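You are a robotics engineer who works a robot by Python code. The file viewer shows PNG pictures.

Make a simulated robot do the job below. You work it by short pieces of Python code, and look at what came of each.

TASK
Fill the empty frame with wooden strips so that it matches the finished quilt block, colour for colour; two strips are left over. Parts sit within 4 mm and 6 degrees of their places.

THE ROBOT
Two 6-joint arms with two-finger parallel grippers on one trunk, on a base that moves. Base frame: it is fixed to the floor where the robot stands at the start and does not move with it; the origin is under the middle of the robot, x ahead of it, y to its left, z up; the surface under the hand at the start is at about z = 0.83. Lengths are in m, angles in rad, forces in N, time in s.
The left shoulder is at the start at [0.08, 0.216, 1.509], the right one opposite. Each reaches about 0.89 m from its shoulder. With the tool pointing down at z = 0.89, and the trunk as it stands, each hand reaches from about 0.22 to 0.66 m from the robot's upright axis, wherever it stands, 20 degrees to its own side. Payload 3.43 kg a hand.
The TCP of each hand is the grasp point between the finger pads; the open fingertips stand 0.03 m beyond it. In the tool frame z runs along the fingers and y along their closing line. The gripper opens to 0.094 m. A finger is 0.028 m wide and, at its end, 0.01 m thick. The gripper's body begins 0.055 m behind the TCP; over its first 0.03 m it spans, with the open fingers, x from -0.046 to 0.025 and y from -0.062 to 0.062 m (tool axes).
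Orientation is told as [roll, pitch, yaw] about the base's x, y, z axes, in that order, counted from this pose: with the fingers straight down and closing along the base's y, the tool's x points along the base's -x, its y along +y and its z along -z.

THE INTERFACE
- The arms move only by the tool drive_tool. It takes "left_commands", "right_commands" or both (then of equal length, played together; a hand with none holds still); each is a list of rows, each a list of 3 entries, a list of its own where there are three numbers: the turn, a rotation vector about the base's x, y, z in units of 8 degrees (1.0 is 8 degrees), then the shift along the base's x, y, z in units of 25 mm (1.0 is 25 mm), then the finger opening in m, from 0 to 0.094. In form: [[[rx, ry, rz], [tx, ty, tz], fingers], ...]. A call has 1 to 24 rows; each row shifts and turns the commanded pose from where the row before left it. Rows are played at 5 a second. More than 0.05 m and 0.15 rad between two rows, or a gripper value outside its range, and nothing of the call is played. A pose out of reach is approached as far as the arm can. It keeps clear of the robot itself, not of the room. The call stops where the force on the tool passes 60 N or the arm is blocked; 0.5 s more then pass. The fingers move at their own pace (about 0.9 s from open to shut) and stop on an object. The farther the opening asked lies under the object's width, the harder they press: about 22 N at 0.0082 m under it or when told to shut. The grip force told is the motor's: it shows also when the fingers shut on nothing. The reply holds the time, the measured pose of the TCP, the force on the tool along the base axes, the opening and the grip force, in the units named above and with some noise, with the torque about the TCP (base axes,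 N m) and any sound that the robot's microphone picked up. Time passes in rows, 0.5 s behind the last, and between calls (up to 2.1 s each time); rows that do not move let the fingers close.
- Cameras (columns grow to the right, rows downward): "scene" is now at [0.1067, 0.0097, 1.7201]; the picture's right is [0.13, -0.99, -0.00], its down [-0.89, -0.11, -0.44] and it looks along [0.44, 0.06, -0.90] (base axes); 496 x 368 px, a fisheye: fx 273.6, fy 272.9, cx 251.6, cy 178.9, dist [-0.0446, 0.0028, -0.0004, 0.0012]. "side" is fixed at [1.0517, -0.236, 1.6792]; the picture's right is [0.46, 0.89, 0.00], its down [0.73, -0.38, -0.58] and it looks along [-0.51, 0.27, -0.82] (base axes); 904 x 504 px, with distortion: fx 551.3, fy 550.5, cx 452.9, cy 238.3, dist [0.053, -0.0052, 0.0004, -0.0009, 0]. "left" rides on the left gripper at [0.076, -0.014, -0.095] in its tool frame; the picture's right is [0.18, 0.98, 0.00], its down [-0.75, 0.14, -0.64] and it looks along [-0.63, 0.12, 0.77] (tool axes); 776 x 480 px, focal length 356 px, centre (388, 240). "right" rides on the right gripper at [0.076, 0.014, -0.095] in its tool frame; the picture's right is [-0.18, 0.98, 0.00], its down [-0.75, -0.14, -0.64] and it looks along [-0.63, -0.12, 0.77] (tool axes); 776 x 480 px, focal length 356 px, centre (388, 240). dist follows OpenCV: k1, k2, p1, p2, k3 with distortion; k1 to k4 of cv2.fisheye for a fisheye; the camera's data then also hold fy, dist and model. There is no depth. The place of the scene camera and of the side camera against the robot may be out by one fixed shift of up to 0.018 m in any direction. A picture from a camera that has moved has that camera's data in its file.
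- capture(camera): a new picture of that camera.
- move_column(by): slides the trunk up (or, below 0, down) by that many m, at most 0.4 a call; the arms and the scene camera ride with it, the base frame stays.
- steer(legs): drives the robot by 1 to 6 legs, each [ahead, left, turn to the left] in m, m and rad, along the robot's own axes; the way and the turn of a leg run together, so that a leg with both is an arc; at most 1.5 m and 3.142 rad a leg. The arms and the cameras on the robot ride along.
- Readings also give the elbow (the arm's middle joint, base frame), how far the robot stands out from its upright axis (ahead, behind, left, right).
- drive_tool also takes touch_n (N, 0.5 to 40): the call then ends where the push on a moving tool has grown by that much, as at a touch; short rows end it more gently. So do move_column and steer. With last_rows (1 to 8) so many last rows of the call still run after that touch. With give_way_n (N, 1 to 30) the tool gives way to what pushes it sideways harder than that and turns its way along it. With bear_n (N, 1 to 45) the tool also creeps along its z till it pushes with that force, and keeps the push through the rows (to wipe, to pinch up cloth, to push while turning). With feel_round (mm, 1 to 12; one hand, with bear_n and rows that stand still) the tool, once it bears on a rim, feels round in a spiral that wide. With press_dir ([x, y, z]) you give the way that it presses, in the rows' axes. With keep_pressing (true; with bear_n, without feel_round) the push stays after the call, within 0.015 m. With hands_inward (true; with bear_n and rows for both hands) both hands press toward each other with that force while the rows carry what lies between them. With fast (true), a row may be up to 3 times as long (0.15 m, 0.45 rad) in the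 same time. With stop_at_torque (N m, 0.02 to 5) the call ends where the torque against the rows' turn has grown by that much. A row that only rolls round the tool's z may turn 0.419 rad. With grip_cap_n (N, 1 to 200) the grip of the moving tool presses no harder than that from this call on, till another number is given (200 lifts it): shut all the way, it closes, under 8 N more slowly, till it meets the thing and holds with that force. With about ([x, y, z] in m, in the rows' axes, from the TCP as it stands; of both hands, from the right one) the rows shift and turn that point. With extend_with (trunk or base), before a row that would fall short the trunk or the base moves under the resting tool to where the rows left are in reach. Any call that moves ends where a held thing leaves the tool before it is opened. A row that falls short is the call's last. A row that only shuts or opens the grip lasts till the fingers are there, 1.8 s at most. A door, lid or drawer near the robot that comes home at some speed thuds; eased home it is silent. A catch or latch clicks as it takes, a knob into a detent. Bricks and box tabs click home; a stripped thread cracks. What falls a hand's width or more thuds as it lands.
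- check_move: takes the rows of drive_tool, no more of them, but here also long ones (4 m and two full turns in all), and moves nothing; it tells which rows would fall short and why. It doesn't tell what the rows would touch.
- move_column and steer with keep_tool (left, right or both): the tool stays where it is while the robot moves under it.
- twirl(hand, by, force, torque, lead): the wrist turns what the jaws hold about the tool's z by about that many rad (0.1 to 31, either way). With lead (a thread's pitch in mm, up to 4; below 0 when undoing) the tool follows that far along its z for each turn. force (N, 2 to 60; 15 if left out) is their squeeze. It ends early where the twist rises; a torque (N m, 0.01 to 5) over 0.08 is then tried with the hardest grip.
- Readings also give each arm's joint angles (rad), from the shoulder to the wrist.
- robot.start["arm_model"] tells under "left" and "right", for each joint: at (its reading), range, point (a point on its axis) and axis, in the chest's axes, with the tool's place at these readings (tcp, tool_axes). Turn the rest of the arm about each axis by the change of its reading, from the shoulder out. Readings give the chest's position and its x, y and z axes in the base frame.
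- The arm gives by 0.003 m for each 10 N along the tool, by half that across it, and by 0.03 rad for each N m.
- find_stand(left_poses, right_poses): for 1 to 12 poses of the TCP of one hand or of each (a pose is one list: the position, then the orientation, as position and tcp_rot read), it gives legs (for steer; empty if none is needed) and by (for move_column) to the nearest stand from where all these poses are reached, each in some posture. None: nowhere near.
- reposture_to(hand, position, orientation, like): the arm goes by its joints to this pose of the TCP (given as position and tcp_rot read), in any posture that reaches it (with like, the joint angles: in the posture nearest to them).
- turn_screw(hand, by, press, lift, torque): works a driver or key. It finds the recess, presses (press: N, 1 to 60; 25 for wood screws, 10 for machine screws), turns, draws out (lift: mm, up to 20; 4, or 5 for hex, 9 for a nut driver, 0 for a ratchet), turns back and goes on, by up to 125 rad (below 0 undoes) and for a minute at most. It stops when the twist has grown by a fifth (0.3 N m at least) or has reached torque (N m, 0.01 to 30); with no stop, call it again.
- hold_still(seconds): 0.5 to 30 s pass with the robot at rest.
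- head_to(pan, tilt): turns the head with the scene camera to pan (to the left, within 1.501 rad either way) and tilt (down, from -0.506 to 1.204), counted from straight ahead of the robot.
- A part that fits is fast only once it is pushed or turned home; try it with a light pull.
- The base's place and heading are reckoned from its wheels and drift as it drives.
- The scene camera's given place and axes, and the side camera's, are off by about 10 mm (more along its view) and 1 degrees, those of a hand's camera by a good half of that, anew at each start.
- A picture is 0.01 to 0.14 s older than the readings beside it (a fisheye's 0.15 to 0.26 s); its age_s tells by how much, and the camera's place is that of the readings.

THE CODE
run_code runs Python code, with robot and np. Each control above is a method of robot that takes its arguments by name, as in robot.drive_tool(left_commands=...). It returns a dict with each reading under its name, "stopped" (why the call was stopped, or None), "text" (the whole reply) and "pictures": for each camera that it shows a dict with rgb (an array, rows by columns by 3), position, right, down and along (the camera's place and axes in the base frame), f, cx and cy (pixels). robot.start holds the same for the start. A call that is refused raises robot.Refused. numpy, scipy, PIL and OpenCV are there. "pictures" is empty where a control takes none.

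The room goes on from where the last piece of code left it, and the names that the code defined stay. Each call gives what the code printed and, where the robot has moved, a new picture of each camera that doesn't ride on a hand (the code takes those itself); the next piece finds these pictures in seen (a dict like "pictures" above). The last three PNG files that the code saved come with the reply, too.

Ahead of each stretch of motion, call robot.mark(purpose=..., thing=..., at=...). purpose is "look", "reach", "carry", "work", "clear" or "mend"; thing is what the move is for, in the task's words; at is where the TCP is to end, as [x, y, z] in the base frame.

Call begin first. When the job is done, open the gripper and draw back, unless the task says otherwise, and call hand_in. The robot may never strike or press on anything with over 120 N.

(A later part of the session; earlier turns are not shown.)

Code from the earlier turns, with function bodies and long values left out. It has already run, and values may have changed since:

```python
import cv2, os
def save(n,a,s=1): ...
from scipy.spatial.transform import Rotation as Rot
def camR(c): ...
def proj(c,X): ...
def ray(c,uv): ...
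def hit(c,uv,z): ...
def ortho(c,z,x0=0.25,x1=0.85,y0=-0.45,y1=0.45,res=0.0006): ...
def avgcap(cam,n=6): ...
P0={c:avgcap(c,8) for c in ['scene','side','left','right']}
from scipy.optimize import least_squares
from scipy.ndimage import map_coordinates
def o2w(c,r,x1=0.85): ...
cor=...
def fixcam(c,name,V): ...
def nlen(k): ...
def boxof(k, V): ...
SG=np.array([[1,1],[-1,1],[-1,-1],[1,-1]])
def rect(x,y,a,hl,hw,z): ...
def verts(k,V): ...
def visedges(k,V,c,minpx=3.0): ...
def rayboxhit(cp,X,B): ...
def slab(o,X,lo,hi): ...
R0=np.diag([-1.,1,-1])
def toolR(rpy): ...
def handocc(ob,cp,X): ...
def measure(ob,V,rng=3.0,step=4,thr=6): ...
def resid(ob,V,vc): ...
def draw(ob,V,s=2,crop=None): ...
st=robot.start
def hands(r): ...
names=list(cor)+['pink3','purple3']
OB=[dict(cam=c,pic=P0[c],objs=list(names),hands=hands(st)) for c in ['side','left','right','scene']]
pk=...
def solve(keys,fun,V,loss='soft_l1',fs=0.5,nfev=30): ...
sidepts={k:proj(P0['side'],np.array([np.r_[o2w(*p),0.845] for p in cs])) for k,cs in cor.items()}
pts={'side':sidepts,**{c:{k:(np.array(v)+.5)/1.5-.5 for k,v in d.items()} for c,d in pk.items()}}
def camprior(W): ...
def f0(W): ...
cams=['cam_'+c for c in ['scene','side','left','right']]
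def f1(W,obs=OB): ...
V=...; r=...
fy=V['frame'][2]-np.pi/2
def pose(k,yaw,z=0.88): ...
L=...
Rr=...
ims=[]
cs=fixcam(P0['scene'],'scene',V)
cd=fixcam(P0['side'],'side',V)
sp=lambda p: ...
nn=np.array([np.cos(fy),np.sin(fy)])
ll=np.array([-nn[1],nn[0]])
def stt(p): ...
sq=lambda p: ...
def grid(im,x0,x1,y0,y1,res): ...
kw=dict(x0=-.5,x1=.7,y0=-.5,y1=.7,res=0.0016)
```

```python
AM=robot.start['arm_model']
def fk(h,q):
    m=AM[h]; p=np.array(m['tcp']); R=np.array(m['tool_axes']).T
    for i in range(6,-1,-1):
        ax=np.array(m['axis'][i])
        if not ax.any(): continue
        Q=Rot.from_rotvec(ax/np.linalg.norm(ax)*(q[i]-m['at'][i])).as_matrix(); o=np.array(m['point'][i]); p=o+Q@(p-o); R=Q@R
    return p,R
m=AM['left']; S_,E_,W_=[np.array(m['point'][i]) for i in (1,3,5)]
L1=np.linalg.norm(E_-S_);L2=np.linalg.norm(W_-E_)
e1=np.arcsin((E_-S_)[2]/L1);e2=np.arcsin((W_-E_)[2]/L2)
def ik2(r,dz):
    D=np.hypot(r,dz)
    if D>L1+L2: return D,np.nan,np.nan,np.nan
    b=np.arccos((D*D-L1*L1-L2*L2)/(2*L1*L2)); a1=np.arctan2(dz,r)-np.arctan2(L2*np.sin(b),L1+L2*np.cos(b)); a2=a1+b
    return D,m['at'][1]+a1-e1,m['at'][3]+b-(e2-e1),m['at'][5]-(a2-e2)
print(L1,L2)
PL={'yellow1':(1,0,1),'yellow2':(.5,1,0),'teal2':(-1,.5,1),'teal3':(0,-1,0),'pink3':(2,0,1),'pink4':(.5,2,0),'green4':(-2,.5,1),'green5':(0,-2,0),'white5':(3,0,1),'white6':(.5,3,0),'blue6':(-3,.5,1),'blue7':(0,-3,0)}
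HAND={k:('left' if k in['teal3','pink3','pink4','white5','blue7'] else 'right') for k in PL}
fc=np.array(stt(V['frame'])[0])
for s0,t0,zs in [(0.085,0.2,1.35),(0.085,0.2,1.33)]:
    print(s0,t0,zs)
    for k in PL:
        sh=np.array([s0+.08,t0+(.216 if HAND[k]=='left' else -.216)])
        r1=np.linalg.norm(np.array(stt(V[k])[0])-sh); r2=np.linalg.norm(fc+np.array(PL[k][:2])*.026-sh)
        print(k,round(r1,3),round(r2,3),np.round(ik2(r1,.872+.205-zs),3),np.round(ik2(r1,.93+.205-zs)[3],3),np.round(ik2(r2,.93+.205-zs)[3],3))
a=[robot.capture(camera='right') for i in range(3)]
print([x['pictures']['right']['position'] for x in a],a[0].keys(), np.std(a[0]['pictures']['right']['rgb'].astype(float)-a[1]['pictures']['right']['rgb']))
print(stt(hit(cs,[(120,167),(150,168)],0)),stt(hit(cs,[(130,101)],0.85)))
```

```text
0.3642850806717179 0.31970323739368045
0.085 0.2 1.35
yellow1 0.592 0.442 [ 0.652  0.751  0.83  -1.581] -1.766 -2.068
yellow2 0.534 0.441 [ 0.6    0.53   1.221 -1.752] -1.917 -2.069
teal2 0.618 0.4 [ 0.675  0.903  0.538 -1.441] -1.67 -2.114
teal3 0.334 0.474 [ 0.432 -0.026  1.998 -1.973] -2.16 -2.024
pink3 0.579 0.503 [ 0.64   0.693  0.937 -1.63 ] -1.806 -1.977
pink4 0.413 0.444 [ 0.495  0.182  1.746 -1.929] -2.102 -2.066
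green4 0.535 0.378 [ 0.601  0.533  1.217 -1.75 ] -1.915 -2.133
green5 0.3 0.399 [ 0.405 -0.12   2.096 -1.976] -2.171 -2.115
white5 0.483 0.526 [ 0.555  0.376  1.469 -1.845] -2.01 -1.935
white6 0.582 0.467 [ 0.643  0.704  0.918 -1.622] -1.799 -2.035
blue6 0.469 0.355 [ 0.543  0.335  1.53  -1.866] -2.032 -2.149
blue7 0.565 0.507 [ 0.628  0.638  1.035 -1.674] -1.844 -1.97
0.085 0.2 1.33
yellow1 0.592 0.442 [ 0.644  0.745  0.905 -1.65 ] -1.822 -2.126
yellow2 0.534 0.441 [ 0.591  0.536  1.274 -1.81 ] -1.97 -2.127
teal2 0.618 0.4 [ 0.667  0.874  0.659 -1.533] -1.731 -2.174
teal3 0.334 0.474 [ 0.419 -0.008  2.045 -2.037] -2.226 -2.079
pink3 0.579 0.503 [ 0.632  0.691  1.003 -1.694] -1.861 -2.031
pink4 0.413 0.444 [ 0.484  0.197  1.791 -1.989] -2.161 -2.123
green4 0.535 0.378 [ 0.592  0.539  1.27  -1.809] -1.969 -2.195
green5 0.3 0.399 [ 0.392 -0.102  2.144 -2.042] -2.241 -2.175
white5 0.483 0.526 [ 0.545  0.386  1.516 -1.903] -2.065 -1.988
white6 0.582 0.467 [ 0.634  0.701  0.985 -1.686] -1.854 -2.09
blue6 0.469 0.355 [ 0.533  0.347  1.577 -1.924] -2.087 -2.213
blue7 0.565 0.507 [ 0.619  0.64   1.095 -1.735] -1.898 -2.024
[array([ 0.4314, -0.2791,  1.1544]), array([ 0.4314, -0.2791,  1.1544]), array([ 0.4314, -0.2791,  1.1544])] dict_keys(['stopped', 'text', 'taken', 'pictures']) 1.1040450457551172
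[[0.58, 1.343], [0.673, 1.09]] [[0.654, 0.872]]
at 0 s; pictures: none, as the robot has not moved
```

```python
th=fy+0.05+0.003; d=0.085*nn+0.25*ll-np.array([0.0007,0.0031])
A=np.array([[np.sin(th),-(1-np.cos(th))],[1-np.cos(th),np.sin(th)]])/th; v=np.linalg.solve(A,d); print(v,th)
robot.mark(purpose='reach',thing='short yellow strip',at=[float(V['yellow1'][0]),float(V['yellow1'][1]),0.878])
r=robot.steer(legs=[[float(v[0]),float(v[1]),float(th)]]); print(r['text'])
RD=r
OB2=[]
def snap(cam,n=4,**kw):
    o=dict(cam=cam,pic=avgcap(cam,n),objs=list(names),hands=hands(RD),**kw); OB2.append(o); return o
for c in ['left','right']: snap(c)
if not r['stopped']:
    r=robot.move_column(by=-0.115); RD=r; print(r['text'])
    for c in ['left','right','side']: snap(c)
    save('a.png',draw(OB2[2],V,1.5));save('b.png',draw(OB2[3],V,1.5))
    print({k:v for k,v in OB2[4]['pic'].items() if k!='rgb'})
```

```text
[0.1232 0.2307] -0.21094921940485095
clock: 2.4
left_position: [0.7874, 0.2484, 1.1112]
left_tcp_rot: [-0.002, 0.003, -0.213]
left_contact_force: [-0.9, 0.4, -0.1]
left_ft_torque: [0.0, 0.03, -0.01]
left_grip_width: 0.094
left_grasp_force: 0.0
left_joint angles: [-0.094, 0.588, 0.0, 1.384, 0.0, -1.972, 0.094]
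left_elbow: [0.4919, 0.3381, 1.229]
right_position: [0.585, -0.1776, 1.0588]
right_tcp_rot: [-0.001, 0.0, -0.214]
right_contact_force: [-1.2, 0.1, 0.1]
right_ft_torque: [-0.02, -0.02, 0.03]
right_grip_width: 0.094
right_grasp_force: 0.2
right_joint angles: [0.18, 0.264, 0.0, 1.728, 0.0, -1.991, -0.18]
right_elbow: [0.2997, -0.0607, 1.1654]
trunk travel left (down, up): [-0.84, 0.0]
robot x, y, heading: [0.1471, 0.2167, -0.217]
stands out: [0.663, 0.381, 0.355, 0.36]
chest position: [0.1514, 0.2175, 1.507]
chest axes: [[0.9773, -0.2117, -0.0011], [0.2117, 0.9773, -0.0019], [0.0015, 0.0016, 1.0]]
head pan, tilt: [0.127, 1.114]
clock: 4.4
left_position: [0.7857, 0.2466, 0.9988]
left_tcp_rot: [0.0, 0.001, -0.213]
left_contact_force: [0.0, -0.3, 0.7]
left_ft_torque: [-0.04, 0.0, 0.0]
left_grip_width: 0.094
left_grasp_force: 0.1
left_joint angles: [-0.094, 0.588, 0.0, 1.388, 0.0, -1.976, 0.094]
left_elbow: [0.4933, 0.338, 1.113]
right_position: [0.5828, -0.1791, 0.9439]
right_tcp_rot: [0.0, -0.001, -0.214]
right_contact_force: [-0.2, -0.2, 0.1]
right_ft_torque: [-0.02, -0.03, -0.01]
right_grip_width: 0.094
right_grasp_force: 0.1
right_joint angles: [0.18, 0.265, 0.0, 1.726, 0.0, -1.991, -0.18]
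right_elbow: [0.303, -0.066, 1.0541]
trunk travel left (down, up): [-0.725, 0.115]
robot x, y, heading: [0.1469, 0.2164, -0.217]
stands out: [0.662, 0.381, 0.355, 0.36]
chest position: [0.1488, 0.2152, 1.3932]
chest axes: [[0.9773, -0.212, -0.0001], [0.212, 0.9773, -0.0001], [0.0001, 0.0, 1.0]]
head pan, tilt: [0.127, 1.114]
{'position': array([ 1.0517, -0.236 ,  1.6792]), 'right': array([0.4602, 0.8878, 0.    ]), 'down': array([ 0.7252, -0.3759, -0.5769]), 'along': array([-0.5122,  0.2655, -0.8168]), 'f': 551.3, 'cx': 452.9, 'cy': 238.3, 'fy': 550.5, 'dist': array([ 0.053 , -0.0052,  0.0004, -0.0009,  0.    ]), 'model': 'radial', 'age_s': 0.104}
at 4 s; pictures: scene, side, a.png, b.png
```

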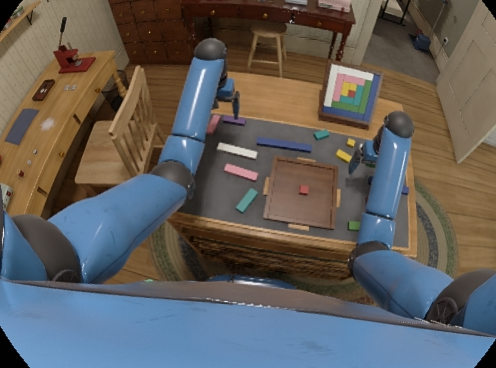

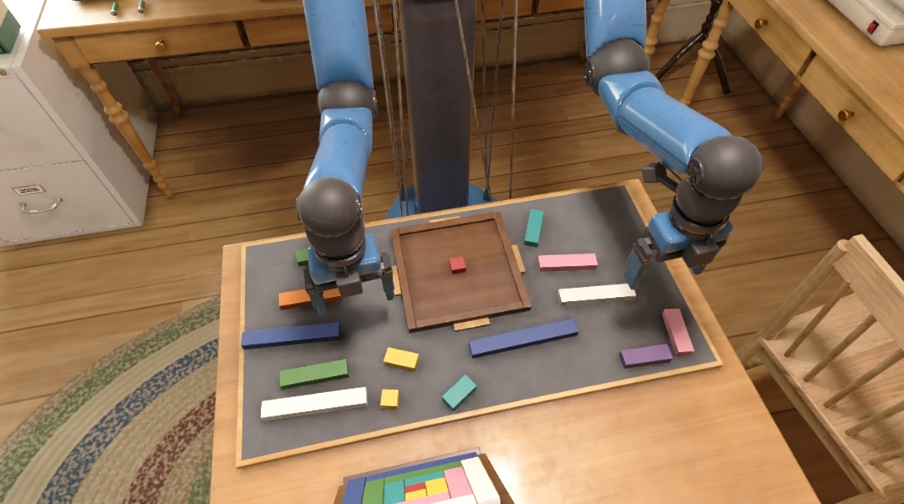

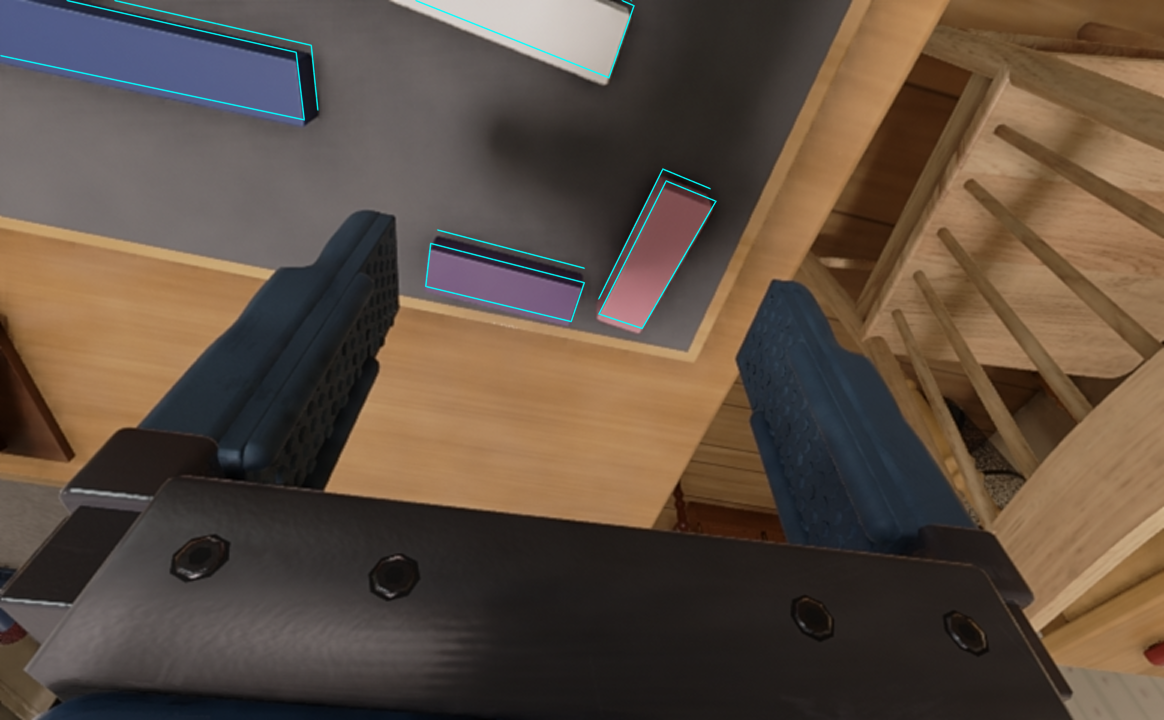

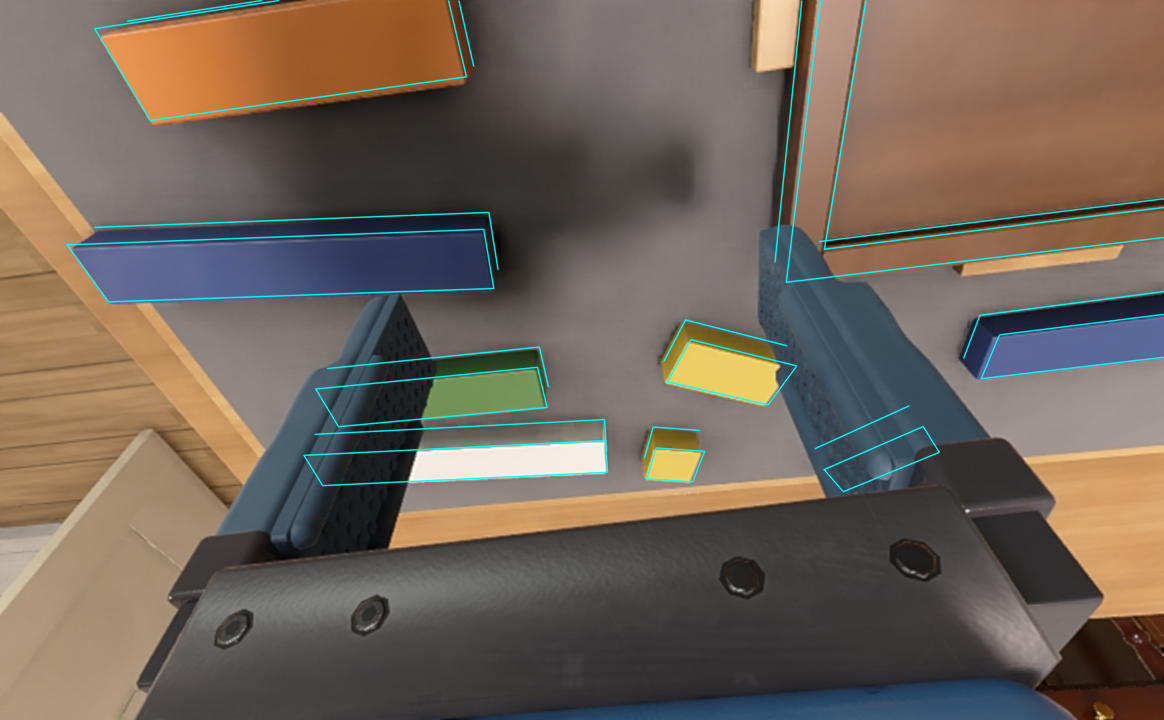

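```python
FP={}
for i,h,pp in [(1,'left',[[(335,62),(345,300)],[(928-600,75),(832-600,285)]]),(2,'right',[[(278,92),(374,296)],[(858-600,80),(855-600,318)]])]:
    c=fixcam(P0[h],h,V); p,rp,w=OB[i]['hands'][h]; R=toolR(rp); FP[h]=[]
    for sy,p2 in zip((-1,1),pp):
        q=proj(c,p+np.array([[.014,sy*.047,0],[.014,sy*.047,.03],[-.014,sy*.047,.03],[-.014,sy*.047,0]])@R.T); m_=((q+.5)*4-.5).mean(0).astype(int)
        FP[h]+=list((np.array(p2)+m_-[300,250]+.5)/4-.5)
    FP[h]=np.array(FP[h])
print(FP)
# nominal camera in the tool frame
TC={}
for h in ['left','right']:
    L=[]
    for o in OB+OB2:
        if o['cam']==h:
            p,rp,w=o['hands'][h]; R=toolR(rp); L.append(np.r_[R.T@(o['pic']['position']-p),(camR(o['pic'])@R).ravel()])
    print(np.array(L)); L=np.mean(L,0); U,_,Vt=np.linalg.svd(L[3:].reshape(3,3)); Rm=U@Vt
    TC[h]=dict(position=L[:3],right=Rm[0],down=Rm[1],along=Rm[2],f=355.8,cx=388.,cy=240.)
```

```text
{'left': array([[263.625, 142.875],
       [266.125, 202.375],
       [514.625, 186.125],
       [490.625, 238.625]]), 'right': array([[266.375, 194.875],
       [290.375, 245.875],
       [506.625, 153.125],
       [505.875, 212.625]])}
[[ 0.0777 -0.0132 -0.0944  0.1844  0.9829 -0.0006 -0.7541  0.141  -0.6414 -0.6303  0.1188  0.7672]
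 [ 0.0774 -0.0148 -0.0949  0.1854  0.9826  0.0007 -0.7534  0.1425 -0.6419 -0.6309  0.1186  0.7668]
 [ 0.077  -0.0139 -0.0942  0.183   0.9831  0.001  -0.7525  0.1407 -0.6434 -0.6326  0.1169  0.7656]]
[[ 0.0767  0.014  -0.0945 -0.1852  0.9827  0.0001 -0.7541 -0.1421 -0.6413 -0.6302 -0.1189  0.7673]
 [ 0.0763  0.0148 -0.0955 -0.1831  0.9831  0.0023 -0.7549 -0.1391 -0.641  -0.6297 -0.1191  0.7676]
 [ 0.0752  0.0136 -0.0948 -0.185   0.9827  0.0013 -0.7553 -0.1414 -0.64   -0.6289 -0.1194  0.7683]]
at 4 s; pictures: none, as the robot has not moved
```

```python
for h,sg in [('left',1),('right',-1)]:
    Rm=np.array([[.1845*sg,.9828,0],[-.7541,.1415*sg,-.6413],[-.6303,.1183*sg,.7673]]); U,_,Vt=np.linalg.svd(Rm); Rm=U@Vt
    TC[h]=dict(position=np.array([.0764,-.0142*sg,-.0948]),right=Rm[0],down=Rm[1],along=Rm[2],f=355.8,cx=388.,cy=240.)
def tool_of(pic,h):
    R=camR(pic).T@camR(TC[h]); U,_,Vt=np.linalg.svd(R); R=U@Vt
    return pic['position']-R@TC[h]['position'],R
def rpy_of(R): return Rot.from_matrix(R@R0).as_euler('xyz')
def obcam(ob,V):
    c=fixcam(ob['pic'],ob['cam'],V)
    if ob.get('pre') and ob['cam']!='side':
        o=V['odo']; Q=Rot.from_rotvec([0,0,o[2]]).as_matrix(); c0=np.array([.6,0,0])
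        c['position']=c0+Q@(c['position']-c0)+[o[0],o[1],0]
        for k in ['right','down','along']: c[k]=Q@c[k]
    if 'id' in ob:
        d=V[ob['id']]; Q=Rot.from_rotvec(d[3:]).as_matrix(); c['position']=c['position']+d[:3]
        for k in ['right','down','along']: c[k]=Q@c[k]
    return c
import inspect
_fix=fixcam
def with_ob(fn):
    def g(ob,V,*a,**k):
        global fixcam
        c=obcam(ob,V); fixcam=lambda *x:c
        try: return fn(ob,V,*a,**k)
        finally: fixcam=_fix
    return g
measure0,resid0,draw0=measure,resid,draw
measure,resid,draw=with_ob(measure0),with_ob(resid0),with_ob(draw0)
ALL=[]; PRI={}
def reg(o,sp=0.0004,sa=0.0012):
    if o['cam']!='scene' and o['cam']!='side':
        o['id']='o%d'%len(ALL); V[o['id']]=np.zeros(6); PRI[o['id']]=(np.zeros(6),np.array([sp]*3+[sa]*3))
    ALL.append(o); return o
for o in OB: o['pre']=True; reg(o)
for i,o in enumerate(OB2): reg(o,*( (0.002,0.003) if i<2 else (0.0004,0.0012)))
V['odo']=np.zeros(3); PRI['odo']=(np.zeros(3),np.array([.005,.005,.01]))
for c,s,a in [('side',.012,.012),('scene',.012,.012),('left',.004,.007),('right',.004,.007)]: PRI['cam_'+c]=(np.zeros(6),np.array([s]*3+[a]*3))
V['fing']=np.array([.014,.047,.03]); PRI['fing']=(V['fing'].copy(),np.array([.001,.0004,.001]))
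def fres(W,h):
    a,b,z=W['fing']; return (proj(fixcam(TC[h],h,W),np.array([[a,-b,z],[-a,-b,z],[a,b,z],[-a,b,z]]))-FP[h]).ravel()/1.0
EXTRA=[(['fing','cam_left'],lambda W:fres(W,'left')),(['fing','cam_right'],lambda W:fres(W,'right'))]
def obkeys(o): return list({m[0] for m in o['M']})+['zm','H','u','fr','cam_'+o['cam']]+([o['id']] if 'id' in o else [])+(['odo'] if o.get('pre') else [])
def gn(obs,free=None,iters=3,extra=True,sig=0.8):
    terms=[(obkeys(o),(lambda W,o=o:resid(o,W,{})),True) for o in obs if o['M']]+([(k,f,False) for k,f in EXTRA] if extra else [])
    keys=sorted({k for t in terms for k in t[0] if free is None or k in free}); ix={}; n=0
    for k in keys: ix[k]=np.arange(n,n+len(V[k])); n+=len(V[k])
    for it in range(iters):
        A=np.eye(n)*1e3; b=np.zeros(n)
        for ks,f,rob in terms:
            ks=[k for k in ks if k in ix]
            if not ks: continue
            r=f(V); J=[]
            for k in ks:
                for j in range(len(V[k])):
                    W=dict(V); W[k]=V[k].copy(); W[k][j]+=1e-6; J.append((f(W)-r)/1e-6)
            J=np.array(J).T; w=1/(1+(r/0.7)**2)/sig**2 if rob else np.ones(len(r)); I=np.concatenate([ix[k] for k in ks])
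            A[np.ix_(I,I)]+=J.T@(J*w[:,None]); b[I]-=J.T@(w*r)
        for k in keys:
            if k in PRI: A[ix[k],ix[k]]+=1/PRI[k][1]**2; b[ix[k]]-=(V[k]-PRI[k][0])/PRI[k][1]**2
        dx=np.linalg.solve(A,b)
        for k in keys: V[k]=V[k]+dx[ix[k]]
    C=np.sqrt(np.diag(np.linalg.inv(A))); return {k:C[ix[k]] for k in keys}
for rng in (7,6,5,3,3):
    for o in ALL: measure(o,V,rng=rng if (not o.get('pre') and o['cam']!='side') else 2.5)
    SD=gn(ALL,iters=6)
for k in SD: print(k,V[k],SD[k])
print([(len(resid(o,V,{})),np.median(abs(resid(o,V,{}))).round(2)) for o in ALL])
save('a.png',draw(OB2[2],V,2));save('b.png',draw(OB2[3],V,2));save('c.png',draw(OB2[1],V,2))
```

```text
H [0.0145] [0.0001]
blue6 [ 0.5606 -0.2935  1.2027] [0.0008 0.0006 0.0017]
blue7 [0.7394 0.0443 1.3289] [0.0008 0.0004 0.0018]
cam_left [ 0.0018 -0.0018  0.0055 -0.0039  0.0119  0.0039] [0.0003 0.0007 0.0013 0.0021 0.0019 0.0013]
cam_right [-0.0002 -0.0049  0.     -0.0024 -0.0007 -0.0074] [0.0003 0.0007 0.0013 0.0014 0.0016 0.0013]
cam_scene [0.0084 0.0029 0.0077 0.0011 0.0001 0.0043] [0.0062 0.0056 0.0032 0.0056 0.0061 0.0024]
cam_side [-0.0095 -0.0053  0.0006 -0.0113  0.002   0.0043] [0.002  0.0019 0.0014 0.0016 0.002  0.0012]
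fing [0.0133 0.0472 0.0294] [0.0002 0.0004 0.0009]
fr [0.0931 0.1056 0.0116 0.0158] [0.0002 0.0002 0.0003 0.0002]
frame [0.5684 0.0105 1.3033] [0.0007 0.0004 0.0017]
green4 [ 0.6414 -0.2814  1.2891] [0.0008 0.0006 0.0026]
green5 [ 0.4314 -0.1754  1.3567] [0.0008 0.0009 0.0068]
o1 [-0.      0.0002  0.0001  0.0001 -0.0004 -0.0003] [0.0004 0.0004 0.0003 0.001  0.0011 0.001 ]
o2 [ 0.     -0.0002 -0.0002 -0.0003  0.0004  0.    ] [0.0004 0.0004 0.0003 0.001  0.001  0.001 ]
o4 [ 0.0003 -0.0003 -0.0002  0.002  -0.0011 -0.0009] [0.0009 0.0008 0.0006 0.0019 0.0024 0.0013]
o5 [-0.0008 -0.0002 -0.0004  0.0007 -0.0006 -0.0019] [0.0006 0.0006 0.0004 0.0015 0.0017 0.0012]
o6 [-0.0001 -0.     -0.0002 -0.0003  0.0008  0.0002] [0.0004 0.0004 0.0003 0.0011 0.0011 0.001 ]
o7 [ 0.0001  0.0001  0.0003  0.0002 -0.0006  0.0001] [0.0004 0.0004 0.0003 0.001  0.001  0.001 ]
odo [ 0.002  -0.0008 -0.0011] [0.0005 0.0006 0.0011]
orange4 [ 0.5044 -0.2424  1.2837] [0.0008 0.0006 0.0022]
pink3 [ 0.844   0.2769 -0.411 ] [0.0009 0.0006 0.0033]
pink4 [0.6474 0.1928 1.1424] [0.0008 0.0005 0.0033]
purple3 [0.8549 0.2022 1.2516] [0.0009 0.0005 0.0033]
red1 [0.5688 0.0086 1.2823] [0.0008 0.0006 0.0236]
teal2 [ 0.773  -0.0927  1.8605] [0.0008 0.0006 0.0092]
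teal3 [0.5531 0.1812 2.4452] [0.0008 0.0005 0.0098]
u [0.026  0.0008] [0.0001 0.0001]
white5 [0.7261 0.2    1.1947] [0.0008 0.0004 0.0026]
white6 [ 0.6869 -0.2957  1.2332] [0.0009 0.0007 0.0022]
yellow1 [ 0.7333 -0.1922  1.0565] [0.0009 0.0006 0.013 ]
yellow2 [ 0.6818 -0.1503  0.8695] [0.0008 0.0005 0.0048]
zm [0.84] [0.0014]
[(773, np.float64(0.1)), (470, np.float64(0.13)), (448, np.float64(0.15)), (113, np.float64(0.11)), (170, np.float64(0.16)), (419, np.float64(0.12)), (253, np.float64(0.14)), (387, np.float64(0.13)), (679, np.float64(0.11))]
at 4 s; pictures: a.png, b.png, c.png
```

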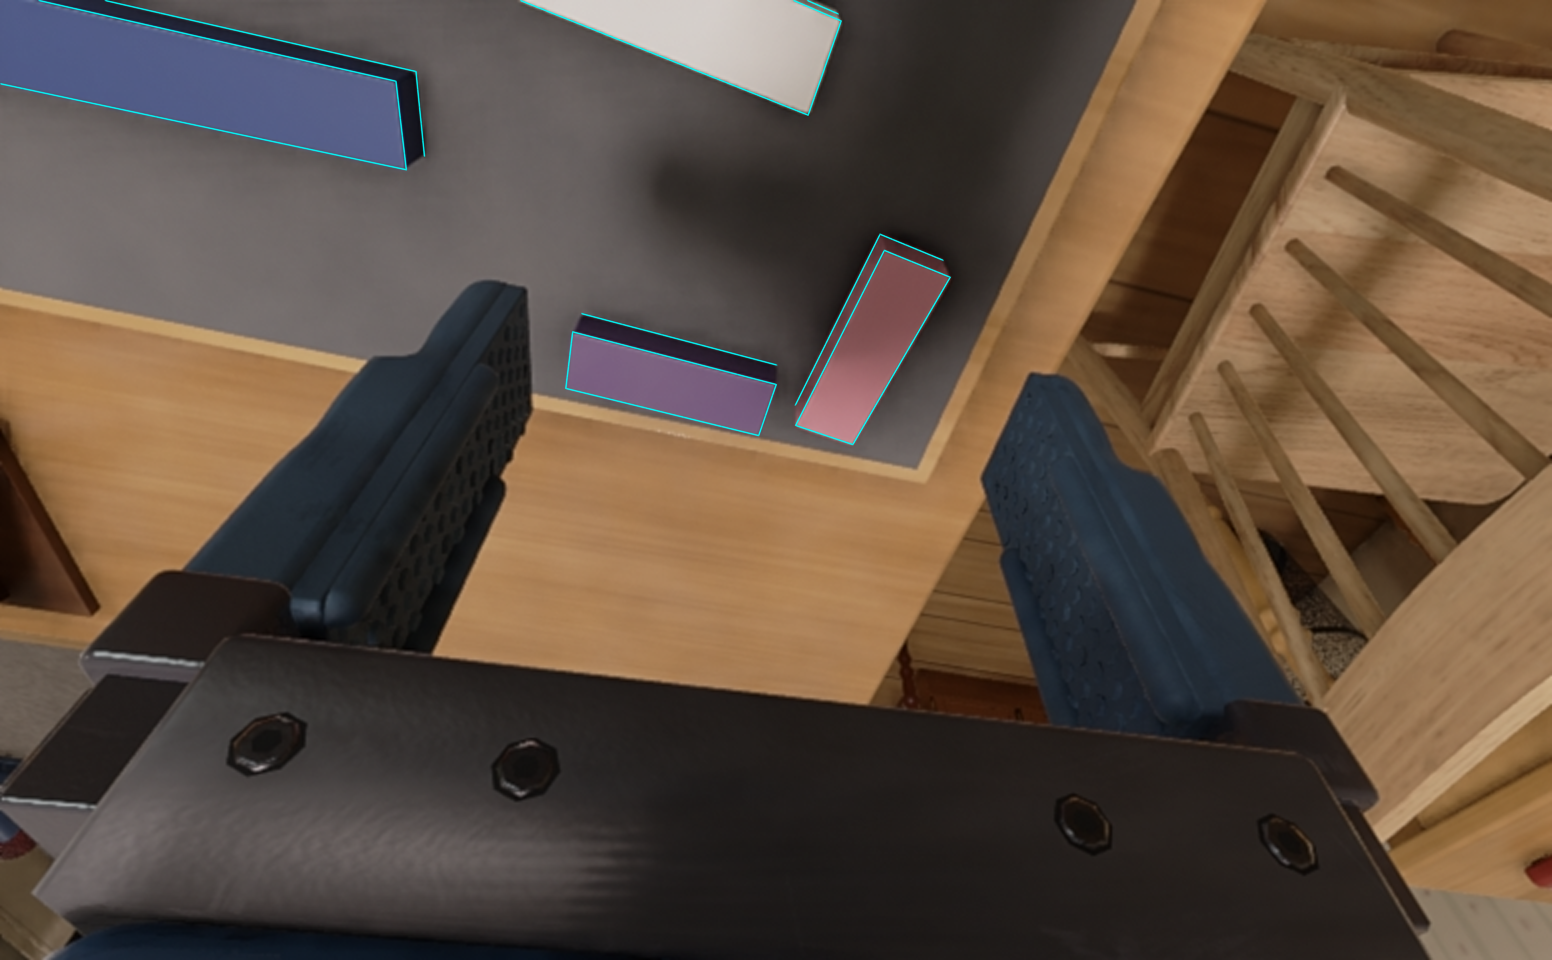

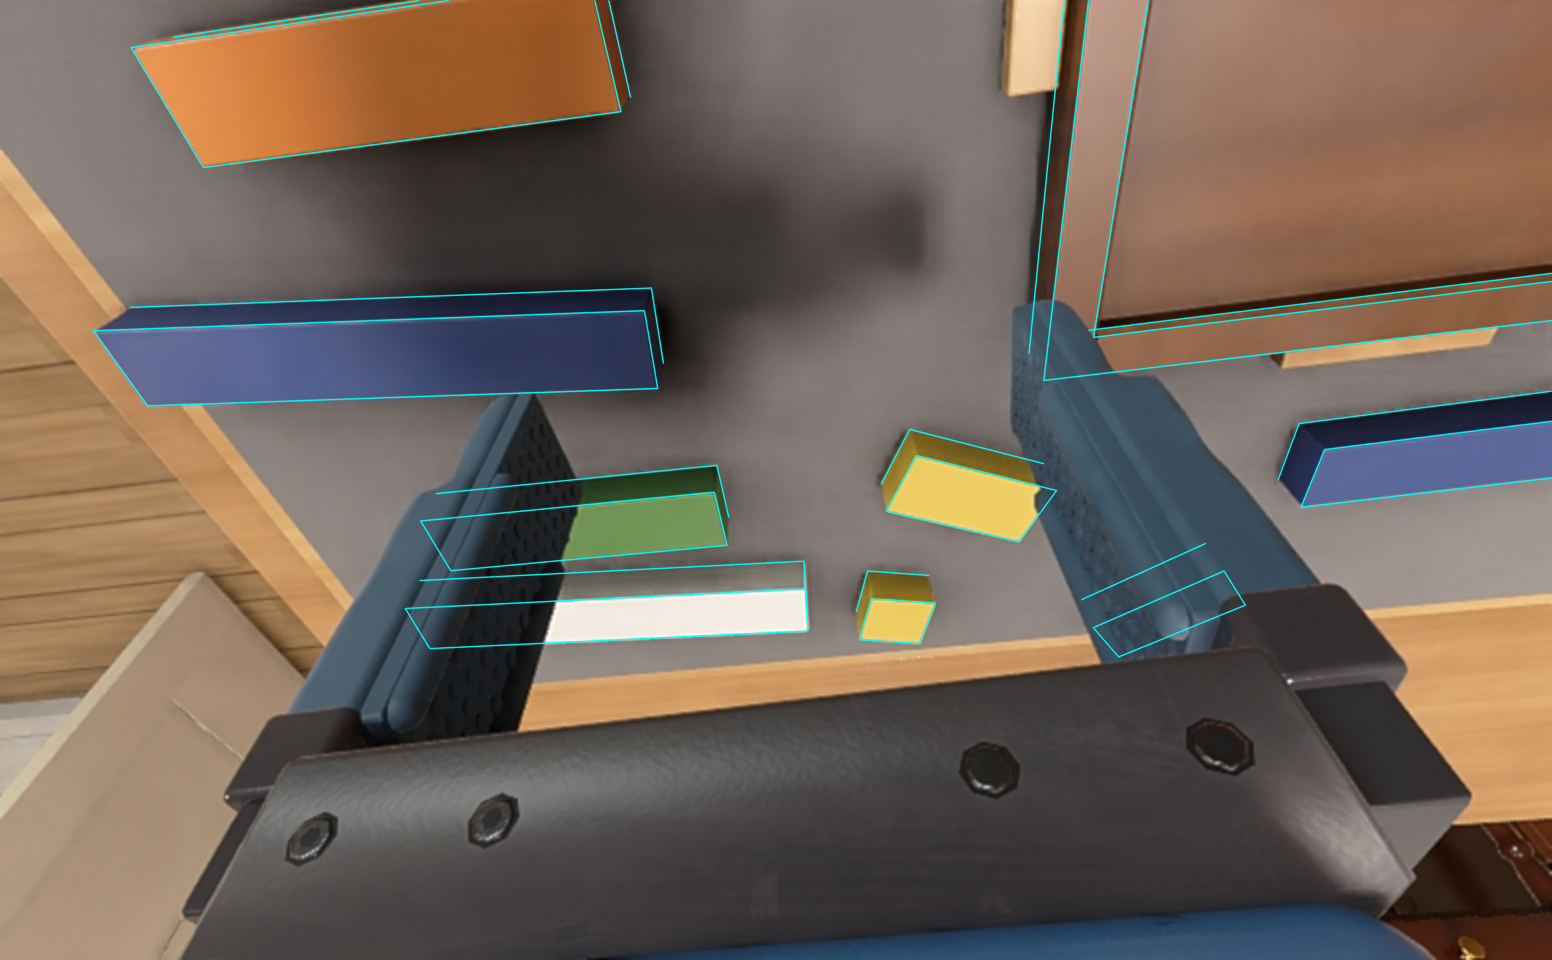

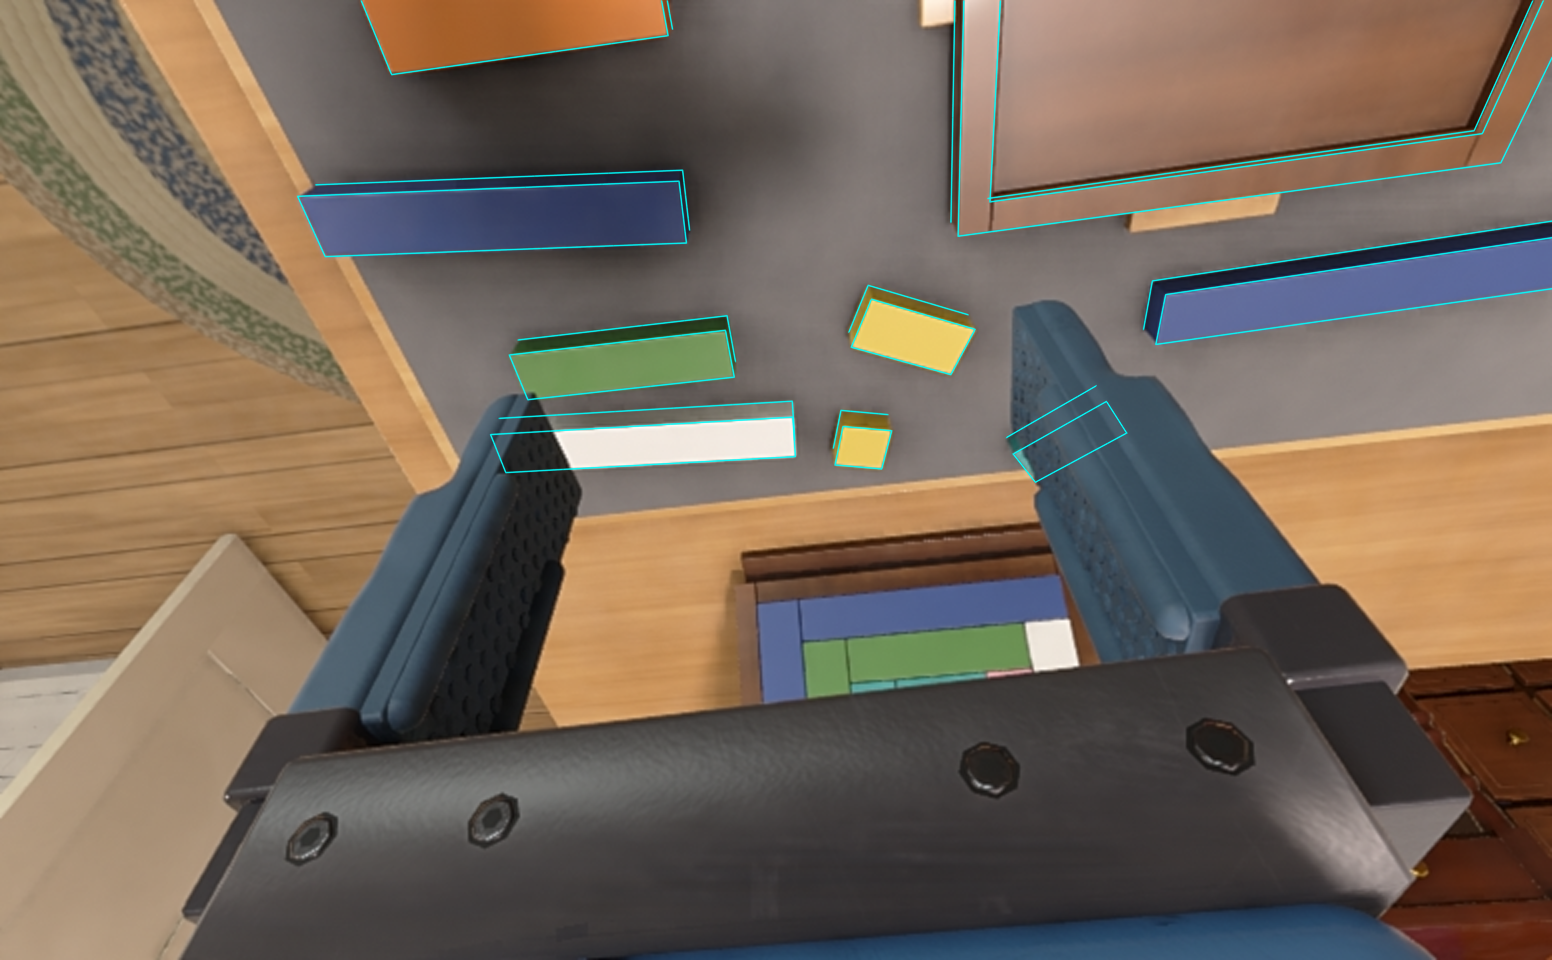

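```python
for o in ALL: o['fskip']=[3]
V['fr'][2]=0.007; V['red1']=V['frame'].copy()
for rng in (3,3,2.5):
    for o in ALL: measure(o,V,rng=rng)
    SD=gn(ALL,iters=4)
for k in ['H','u','zm','fr','frame','red1','fing','cam_left','cam_right']: print(k,V[k],SD[k])
print(fres(V,'left'),fres(V,'right'))
save('a.png',np.hstack([draw(OB2[4],V,6,(385,205,540,335)),draw(OB[2],V,6,(676,20,776,150))]))
save('b.png',draw(OB2[3],V,5,(490,60,776,260)))
```

```text
H [0.0145] [0.0001]
u [0.026  0.0008] [0.0001 0.0001]
zm [0.84] [0.0014]
fr [0.0931 0.1056 0.01   0.0158] [0.0002 0.0002 0.0006 0.0002]
frame [0.5684 0.0105 1.3033] [0.0007 0.0004 0.0018]
red1 [0.5683 0.0102 1.3001] [0.0008 0.0008 0.0231]
fing [0.0133 0.0472 0.0294] [0.0002 0.0004 0.0009]
cam_left [ 0.0017 -0.0018  0.0055 -0.0039  0.0117  0.0039] [0.0003 0.0007 0.0013 0.0021 0.0019 0.0013]
cam_right [-0.0002 -0.0049  0.     -0.0023 -0.0008 -0.0074] [0.0003 0.0007 0.0013 0.0014 0.0016 0.0013]
[ 0.0226 -0.404   0.1717  1.6027  0.2769 -0.5943 -0.7714 -0.3292] [-0.1404  0.5928 -0.0198 -0.7657  0.4243  0.4824 -0.1616 -0.9303]
at 4 s; pictures: a.png, b.png
```

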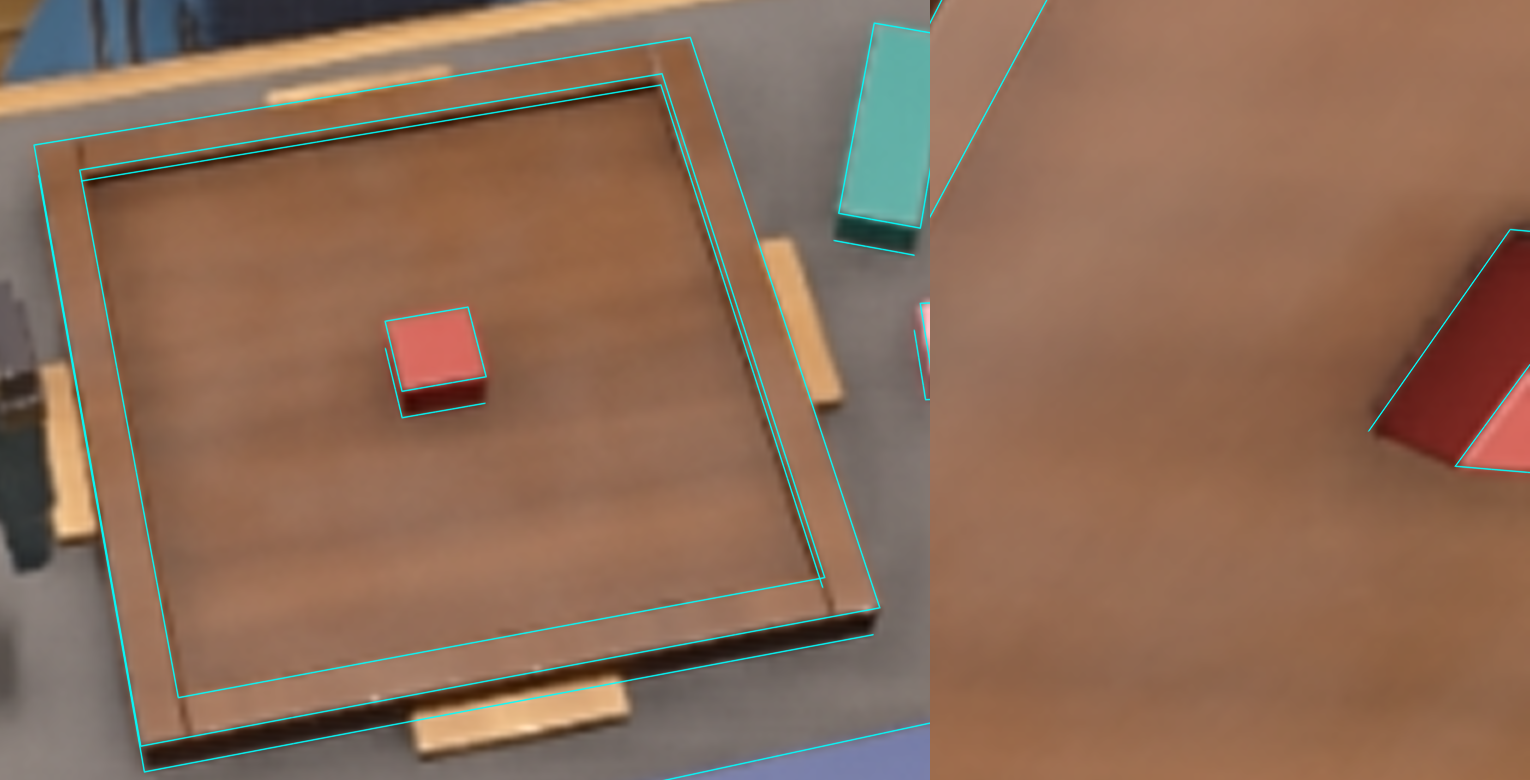

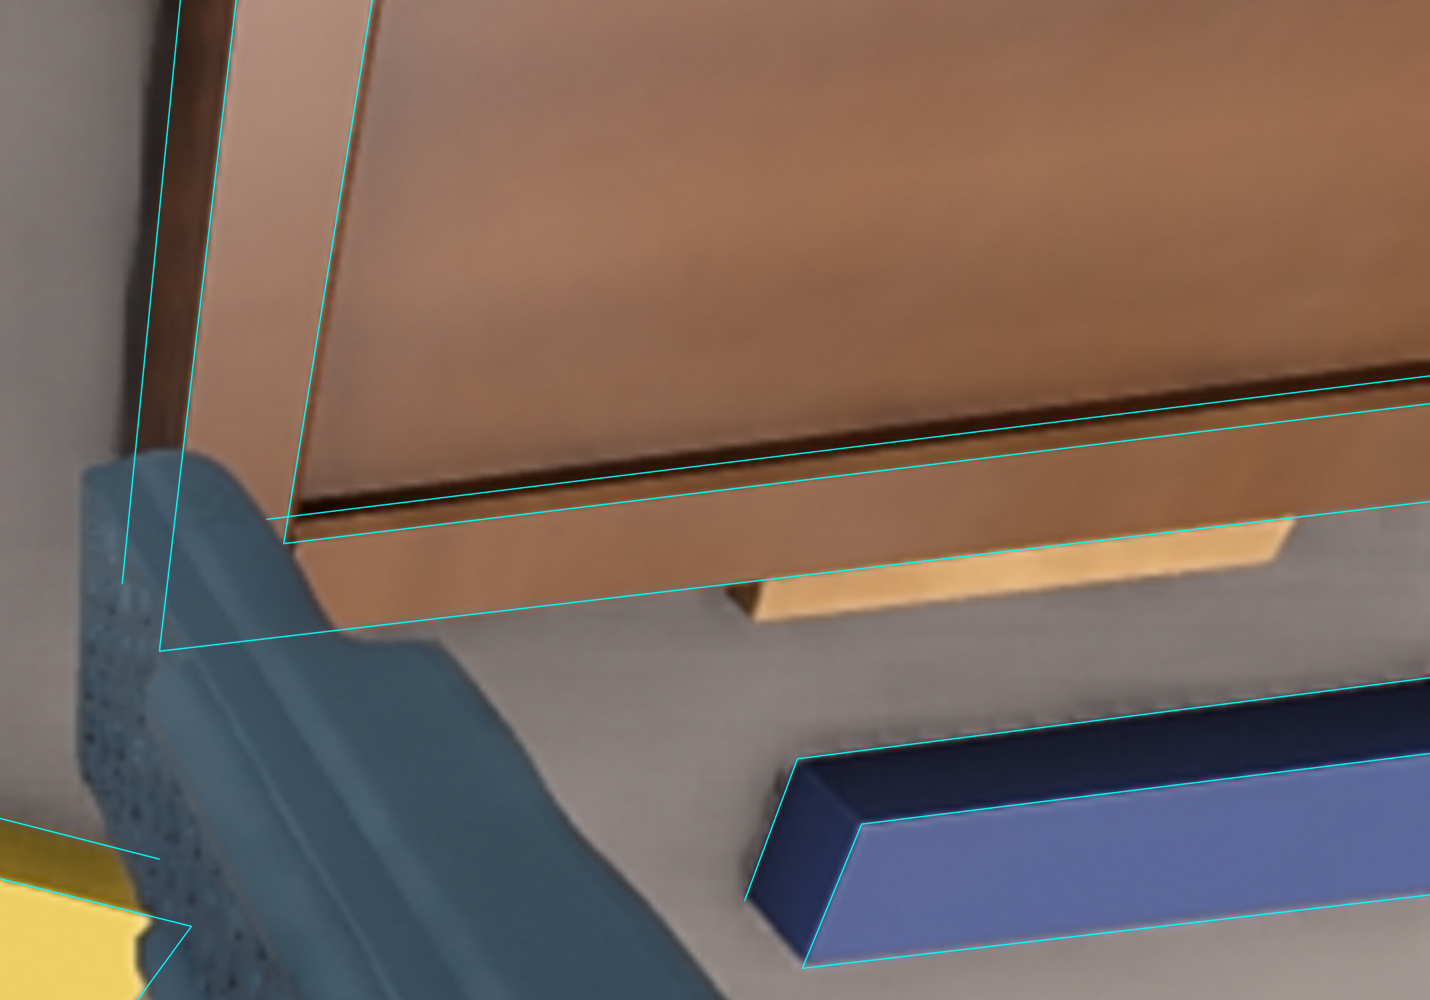

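```python
HAND['blue7']='right'
GR={'left':0.094,'right':0.094}
def cur(h): return tool_of(robot.capture(camera=h)['pictures'][h],h)
def ss(t): t=np.clip(t,0,1); return t*t*(3-2*t)
def prof(n,ramp=2.5):
    v=np.minimum(1,np.minimum(np.arange(n)+.6,n-np.arange(n)-.4)/ramp); return np.cumsum(v)/v.sum()
def torows(p,R,P,Rs,G):
    rows=[]
    for q,Q,g in zip(P,Rs,G):
        rows.append([(Rot.from_matrix(Q@R.T).as_rotvec()/np.radians(8)).tolist(),((q-p)/0.025).tolist(),float(g)]); p,R=q,Q
    return rows
def plan(h,tgt,yaw,g=None,zc=None,nlift=0,n=None,tilt=(0,0),vmax=0.04,gafter=0):
    p,R=cur(h); tgt=np.array(tgt,float); e0=rpy_of(R); e1=np.array([tilt[0],tilt[1],yaw]); g=GR[h] if g is None else g
    if n is None:
        n=2
        while np.diff(np.r_[0,prof(n)]).max()*max(np.linalg.norm(tgt-p)/vmax,abs(e1-e0).max()/0.145)>1: n+=1
    f=np.r_[np.zeros(nlift),prof(n)]; P=p+f[:,None]*(tgt-p); N=len(f)
    if zc is not None:
        i=np.arange(1,N+1); up=np.sin(np.clip(i/(nlift+1.5),0,1)*np.pi/2)**1.5; dn=ss((i-(N-3))/3)
        P[:,2]=(p[2]+(zc-p[2])*up)*(1-dn)+tgt[2]*dn
    G=[GR[h] if i<nlift+gafter else g for i in range(N)]
    return torows(p,R,P,[toolR(e0+x*(e1-e0)) for x in f],G)
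def still(g,n=1): return [[[0,0,0],[0,0,0],float(g)]]*n
def drive(h,rows,**kw):
    global RD
    RD=robot.drive_tool(**{h+'_commands':rows},**kw); GR[h]=rows[-1][2]; p,R=cur(h)
    print(h,len(rows),'stop:',RD['stopped'],'| p',p,'rpy',rpy_of(R),'| read',RD[h+'_position'],'F',RD[h+'_contact_force'],'w',RD[h+'_grip_width'],'gf',RD[h+'_grasp_force'],'chest z',RD['chest position'][2],'t',RD['clock'])
    return RD
CUR=list(names)
def snap(cam,n=4,**kw):
    o=dict(cam=cam,pic=avgcap(cam,n),objs=list(CUR),hands=hands(RD),fskip=[3],**kw)
    if cam in TC: p,R=tool_of(o['pic'],cam); o['hands'][cam]=(p,rpy_of(R),RD[cam+'_grip_width'])
    return reg(o)
def refit(os_,rngs=(6,4,3),full=True):
    global SD
    for rng in rngs:
        for o in os_: measure(o,V,rng=rng)
        SD=gn(ALL,iters=2)
    print('med',[np.median(abs(resid(o,V,{}))).round(2) for o in os_],'dpose',[V[o['id']] for o in os_ if 'id' in o],'zm',V['zm'],'H',V['H'],'u',V['u'],'fr',V['fr'])
# grip plan: end grip?, wanted hand yaw at the pick (table axes), hand yaw at the place, offset of the grip ahead of the strip's middle
GP={'yellow1':(1,-.25,0,.004),'yellow2':(1,-.43,np.pi/2,.004),'teal2':(1,.56,0,-.004),'teal3':(1,1.14,np.pi/2,-.004),'pink3':(1,1.43,0,.004),
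    'pink4':(0,1.41,0,0),'green4':(0,1.55,np.pi/2,0),'green5':(0,1.6,0,0),'white5':(0,1.46,np.pi/2,0),'white6':(0,1.5,0,0),'blue6':(0,1.47,np.pi/2,0),'blue7':(0,1.6,0,0)}
def pickpose(k):
    e,y0,y1,off=GP[k]; a=V[k][2]-(np.pi/2 if e else 0); a+=np.pi*np.round((y0+fy-a)/np.pi)
    return V[k][:2]+off*np.array([np.cos(a),np.sin(a)]),a
def gw(k): return (nlen(k) if GP[k][0] else 1)*0.026-0.001
k='yellow1'; h='right'; xy,a=pickpose(k)
rows=plan(h,[*xy,0.90],a,g=gw(k)+0.014)
for kk in ['teal2','white6']:
    x2,a2=pickpose(kk); print(kk,robot.check_move(right_commands=plan('right',[*x2,0.873],a2))['text'])
x2,a2=pickpose('pink3'); print(robot.check_move(left_commands=plan('left',[*x2,0.873],a2))['text'])
robot.mark(purpose='reach',thing='small yellow strip',at=[*map(float,xy),0.874])
drive(h,rows)
o=snap(h); save('a.png',draw(o,V,2)); refit([o]); print(pickpose(k),xy,a)
```

```text
teal2 every row is in reach
white6 every row is in reach
every row is in reach
right 7 stop: None | p [ 0.7361 -0.1935  0.9005] rpy [ 0.0023  0.0033 -0.5127] | read [0.7363, -0.1916, 0.9] F [0.1, 0.1, 0.3] w 0.0391 gf 0.0 chest z 1.3932 t 6.1
med [np.float64(0.2)] dpose [array([ 0.0004, -0.    , -0.    ,  0.0005, -0.001 , -0.0004])] zm [0.8404] H [0.0146] u [0.026  0.0009] fr [0.0931 0.1056 0.0101 0.0159]
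(array([ 0.7359, -0.1942]), np.float64(-0.5192118113240398)) [ 0.7368 -0.1942] -0.5148529604535717
at 6 s; pictures: scene, side, a.png
```

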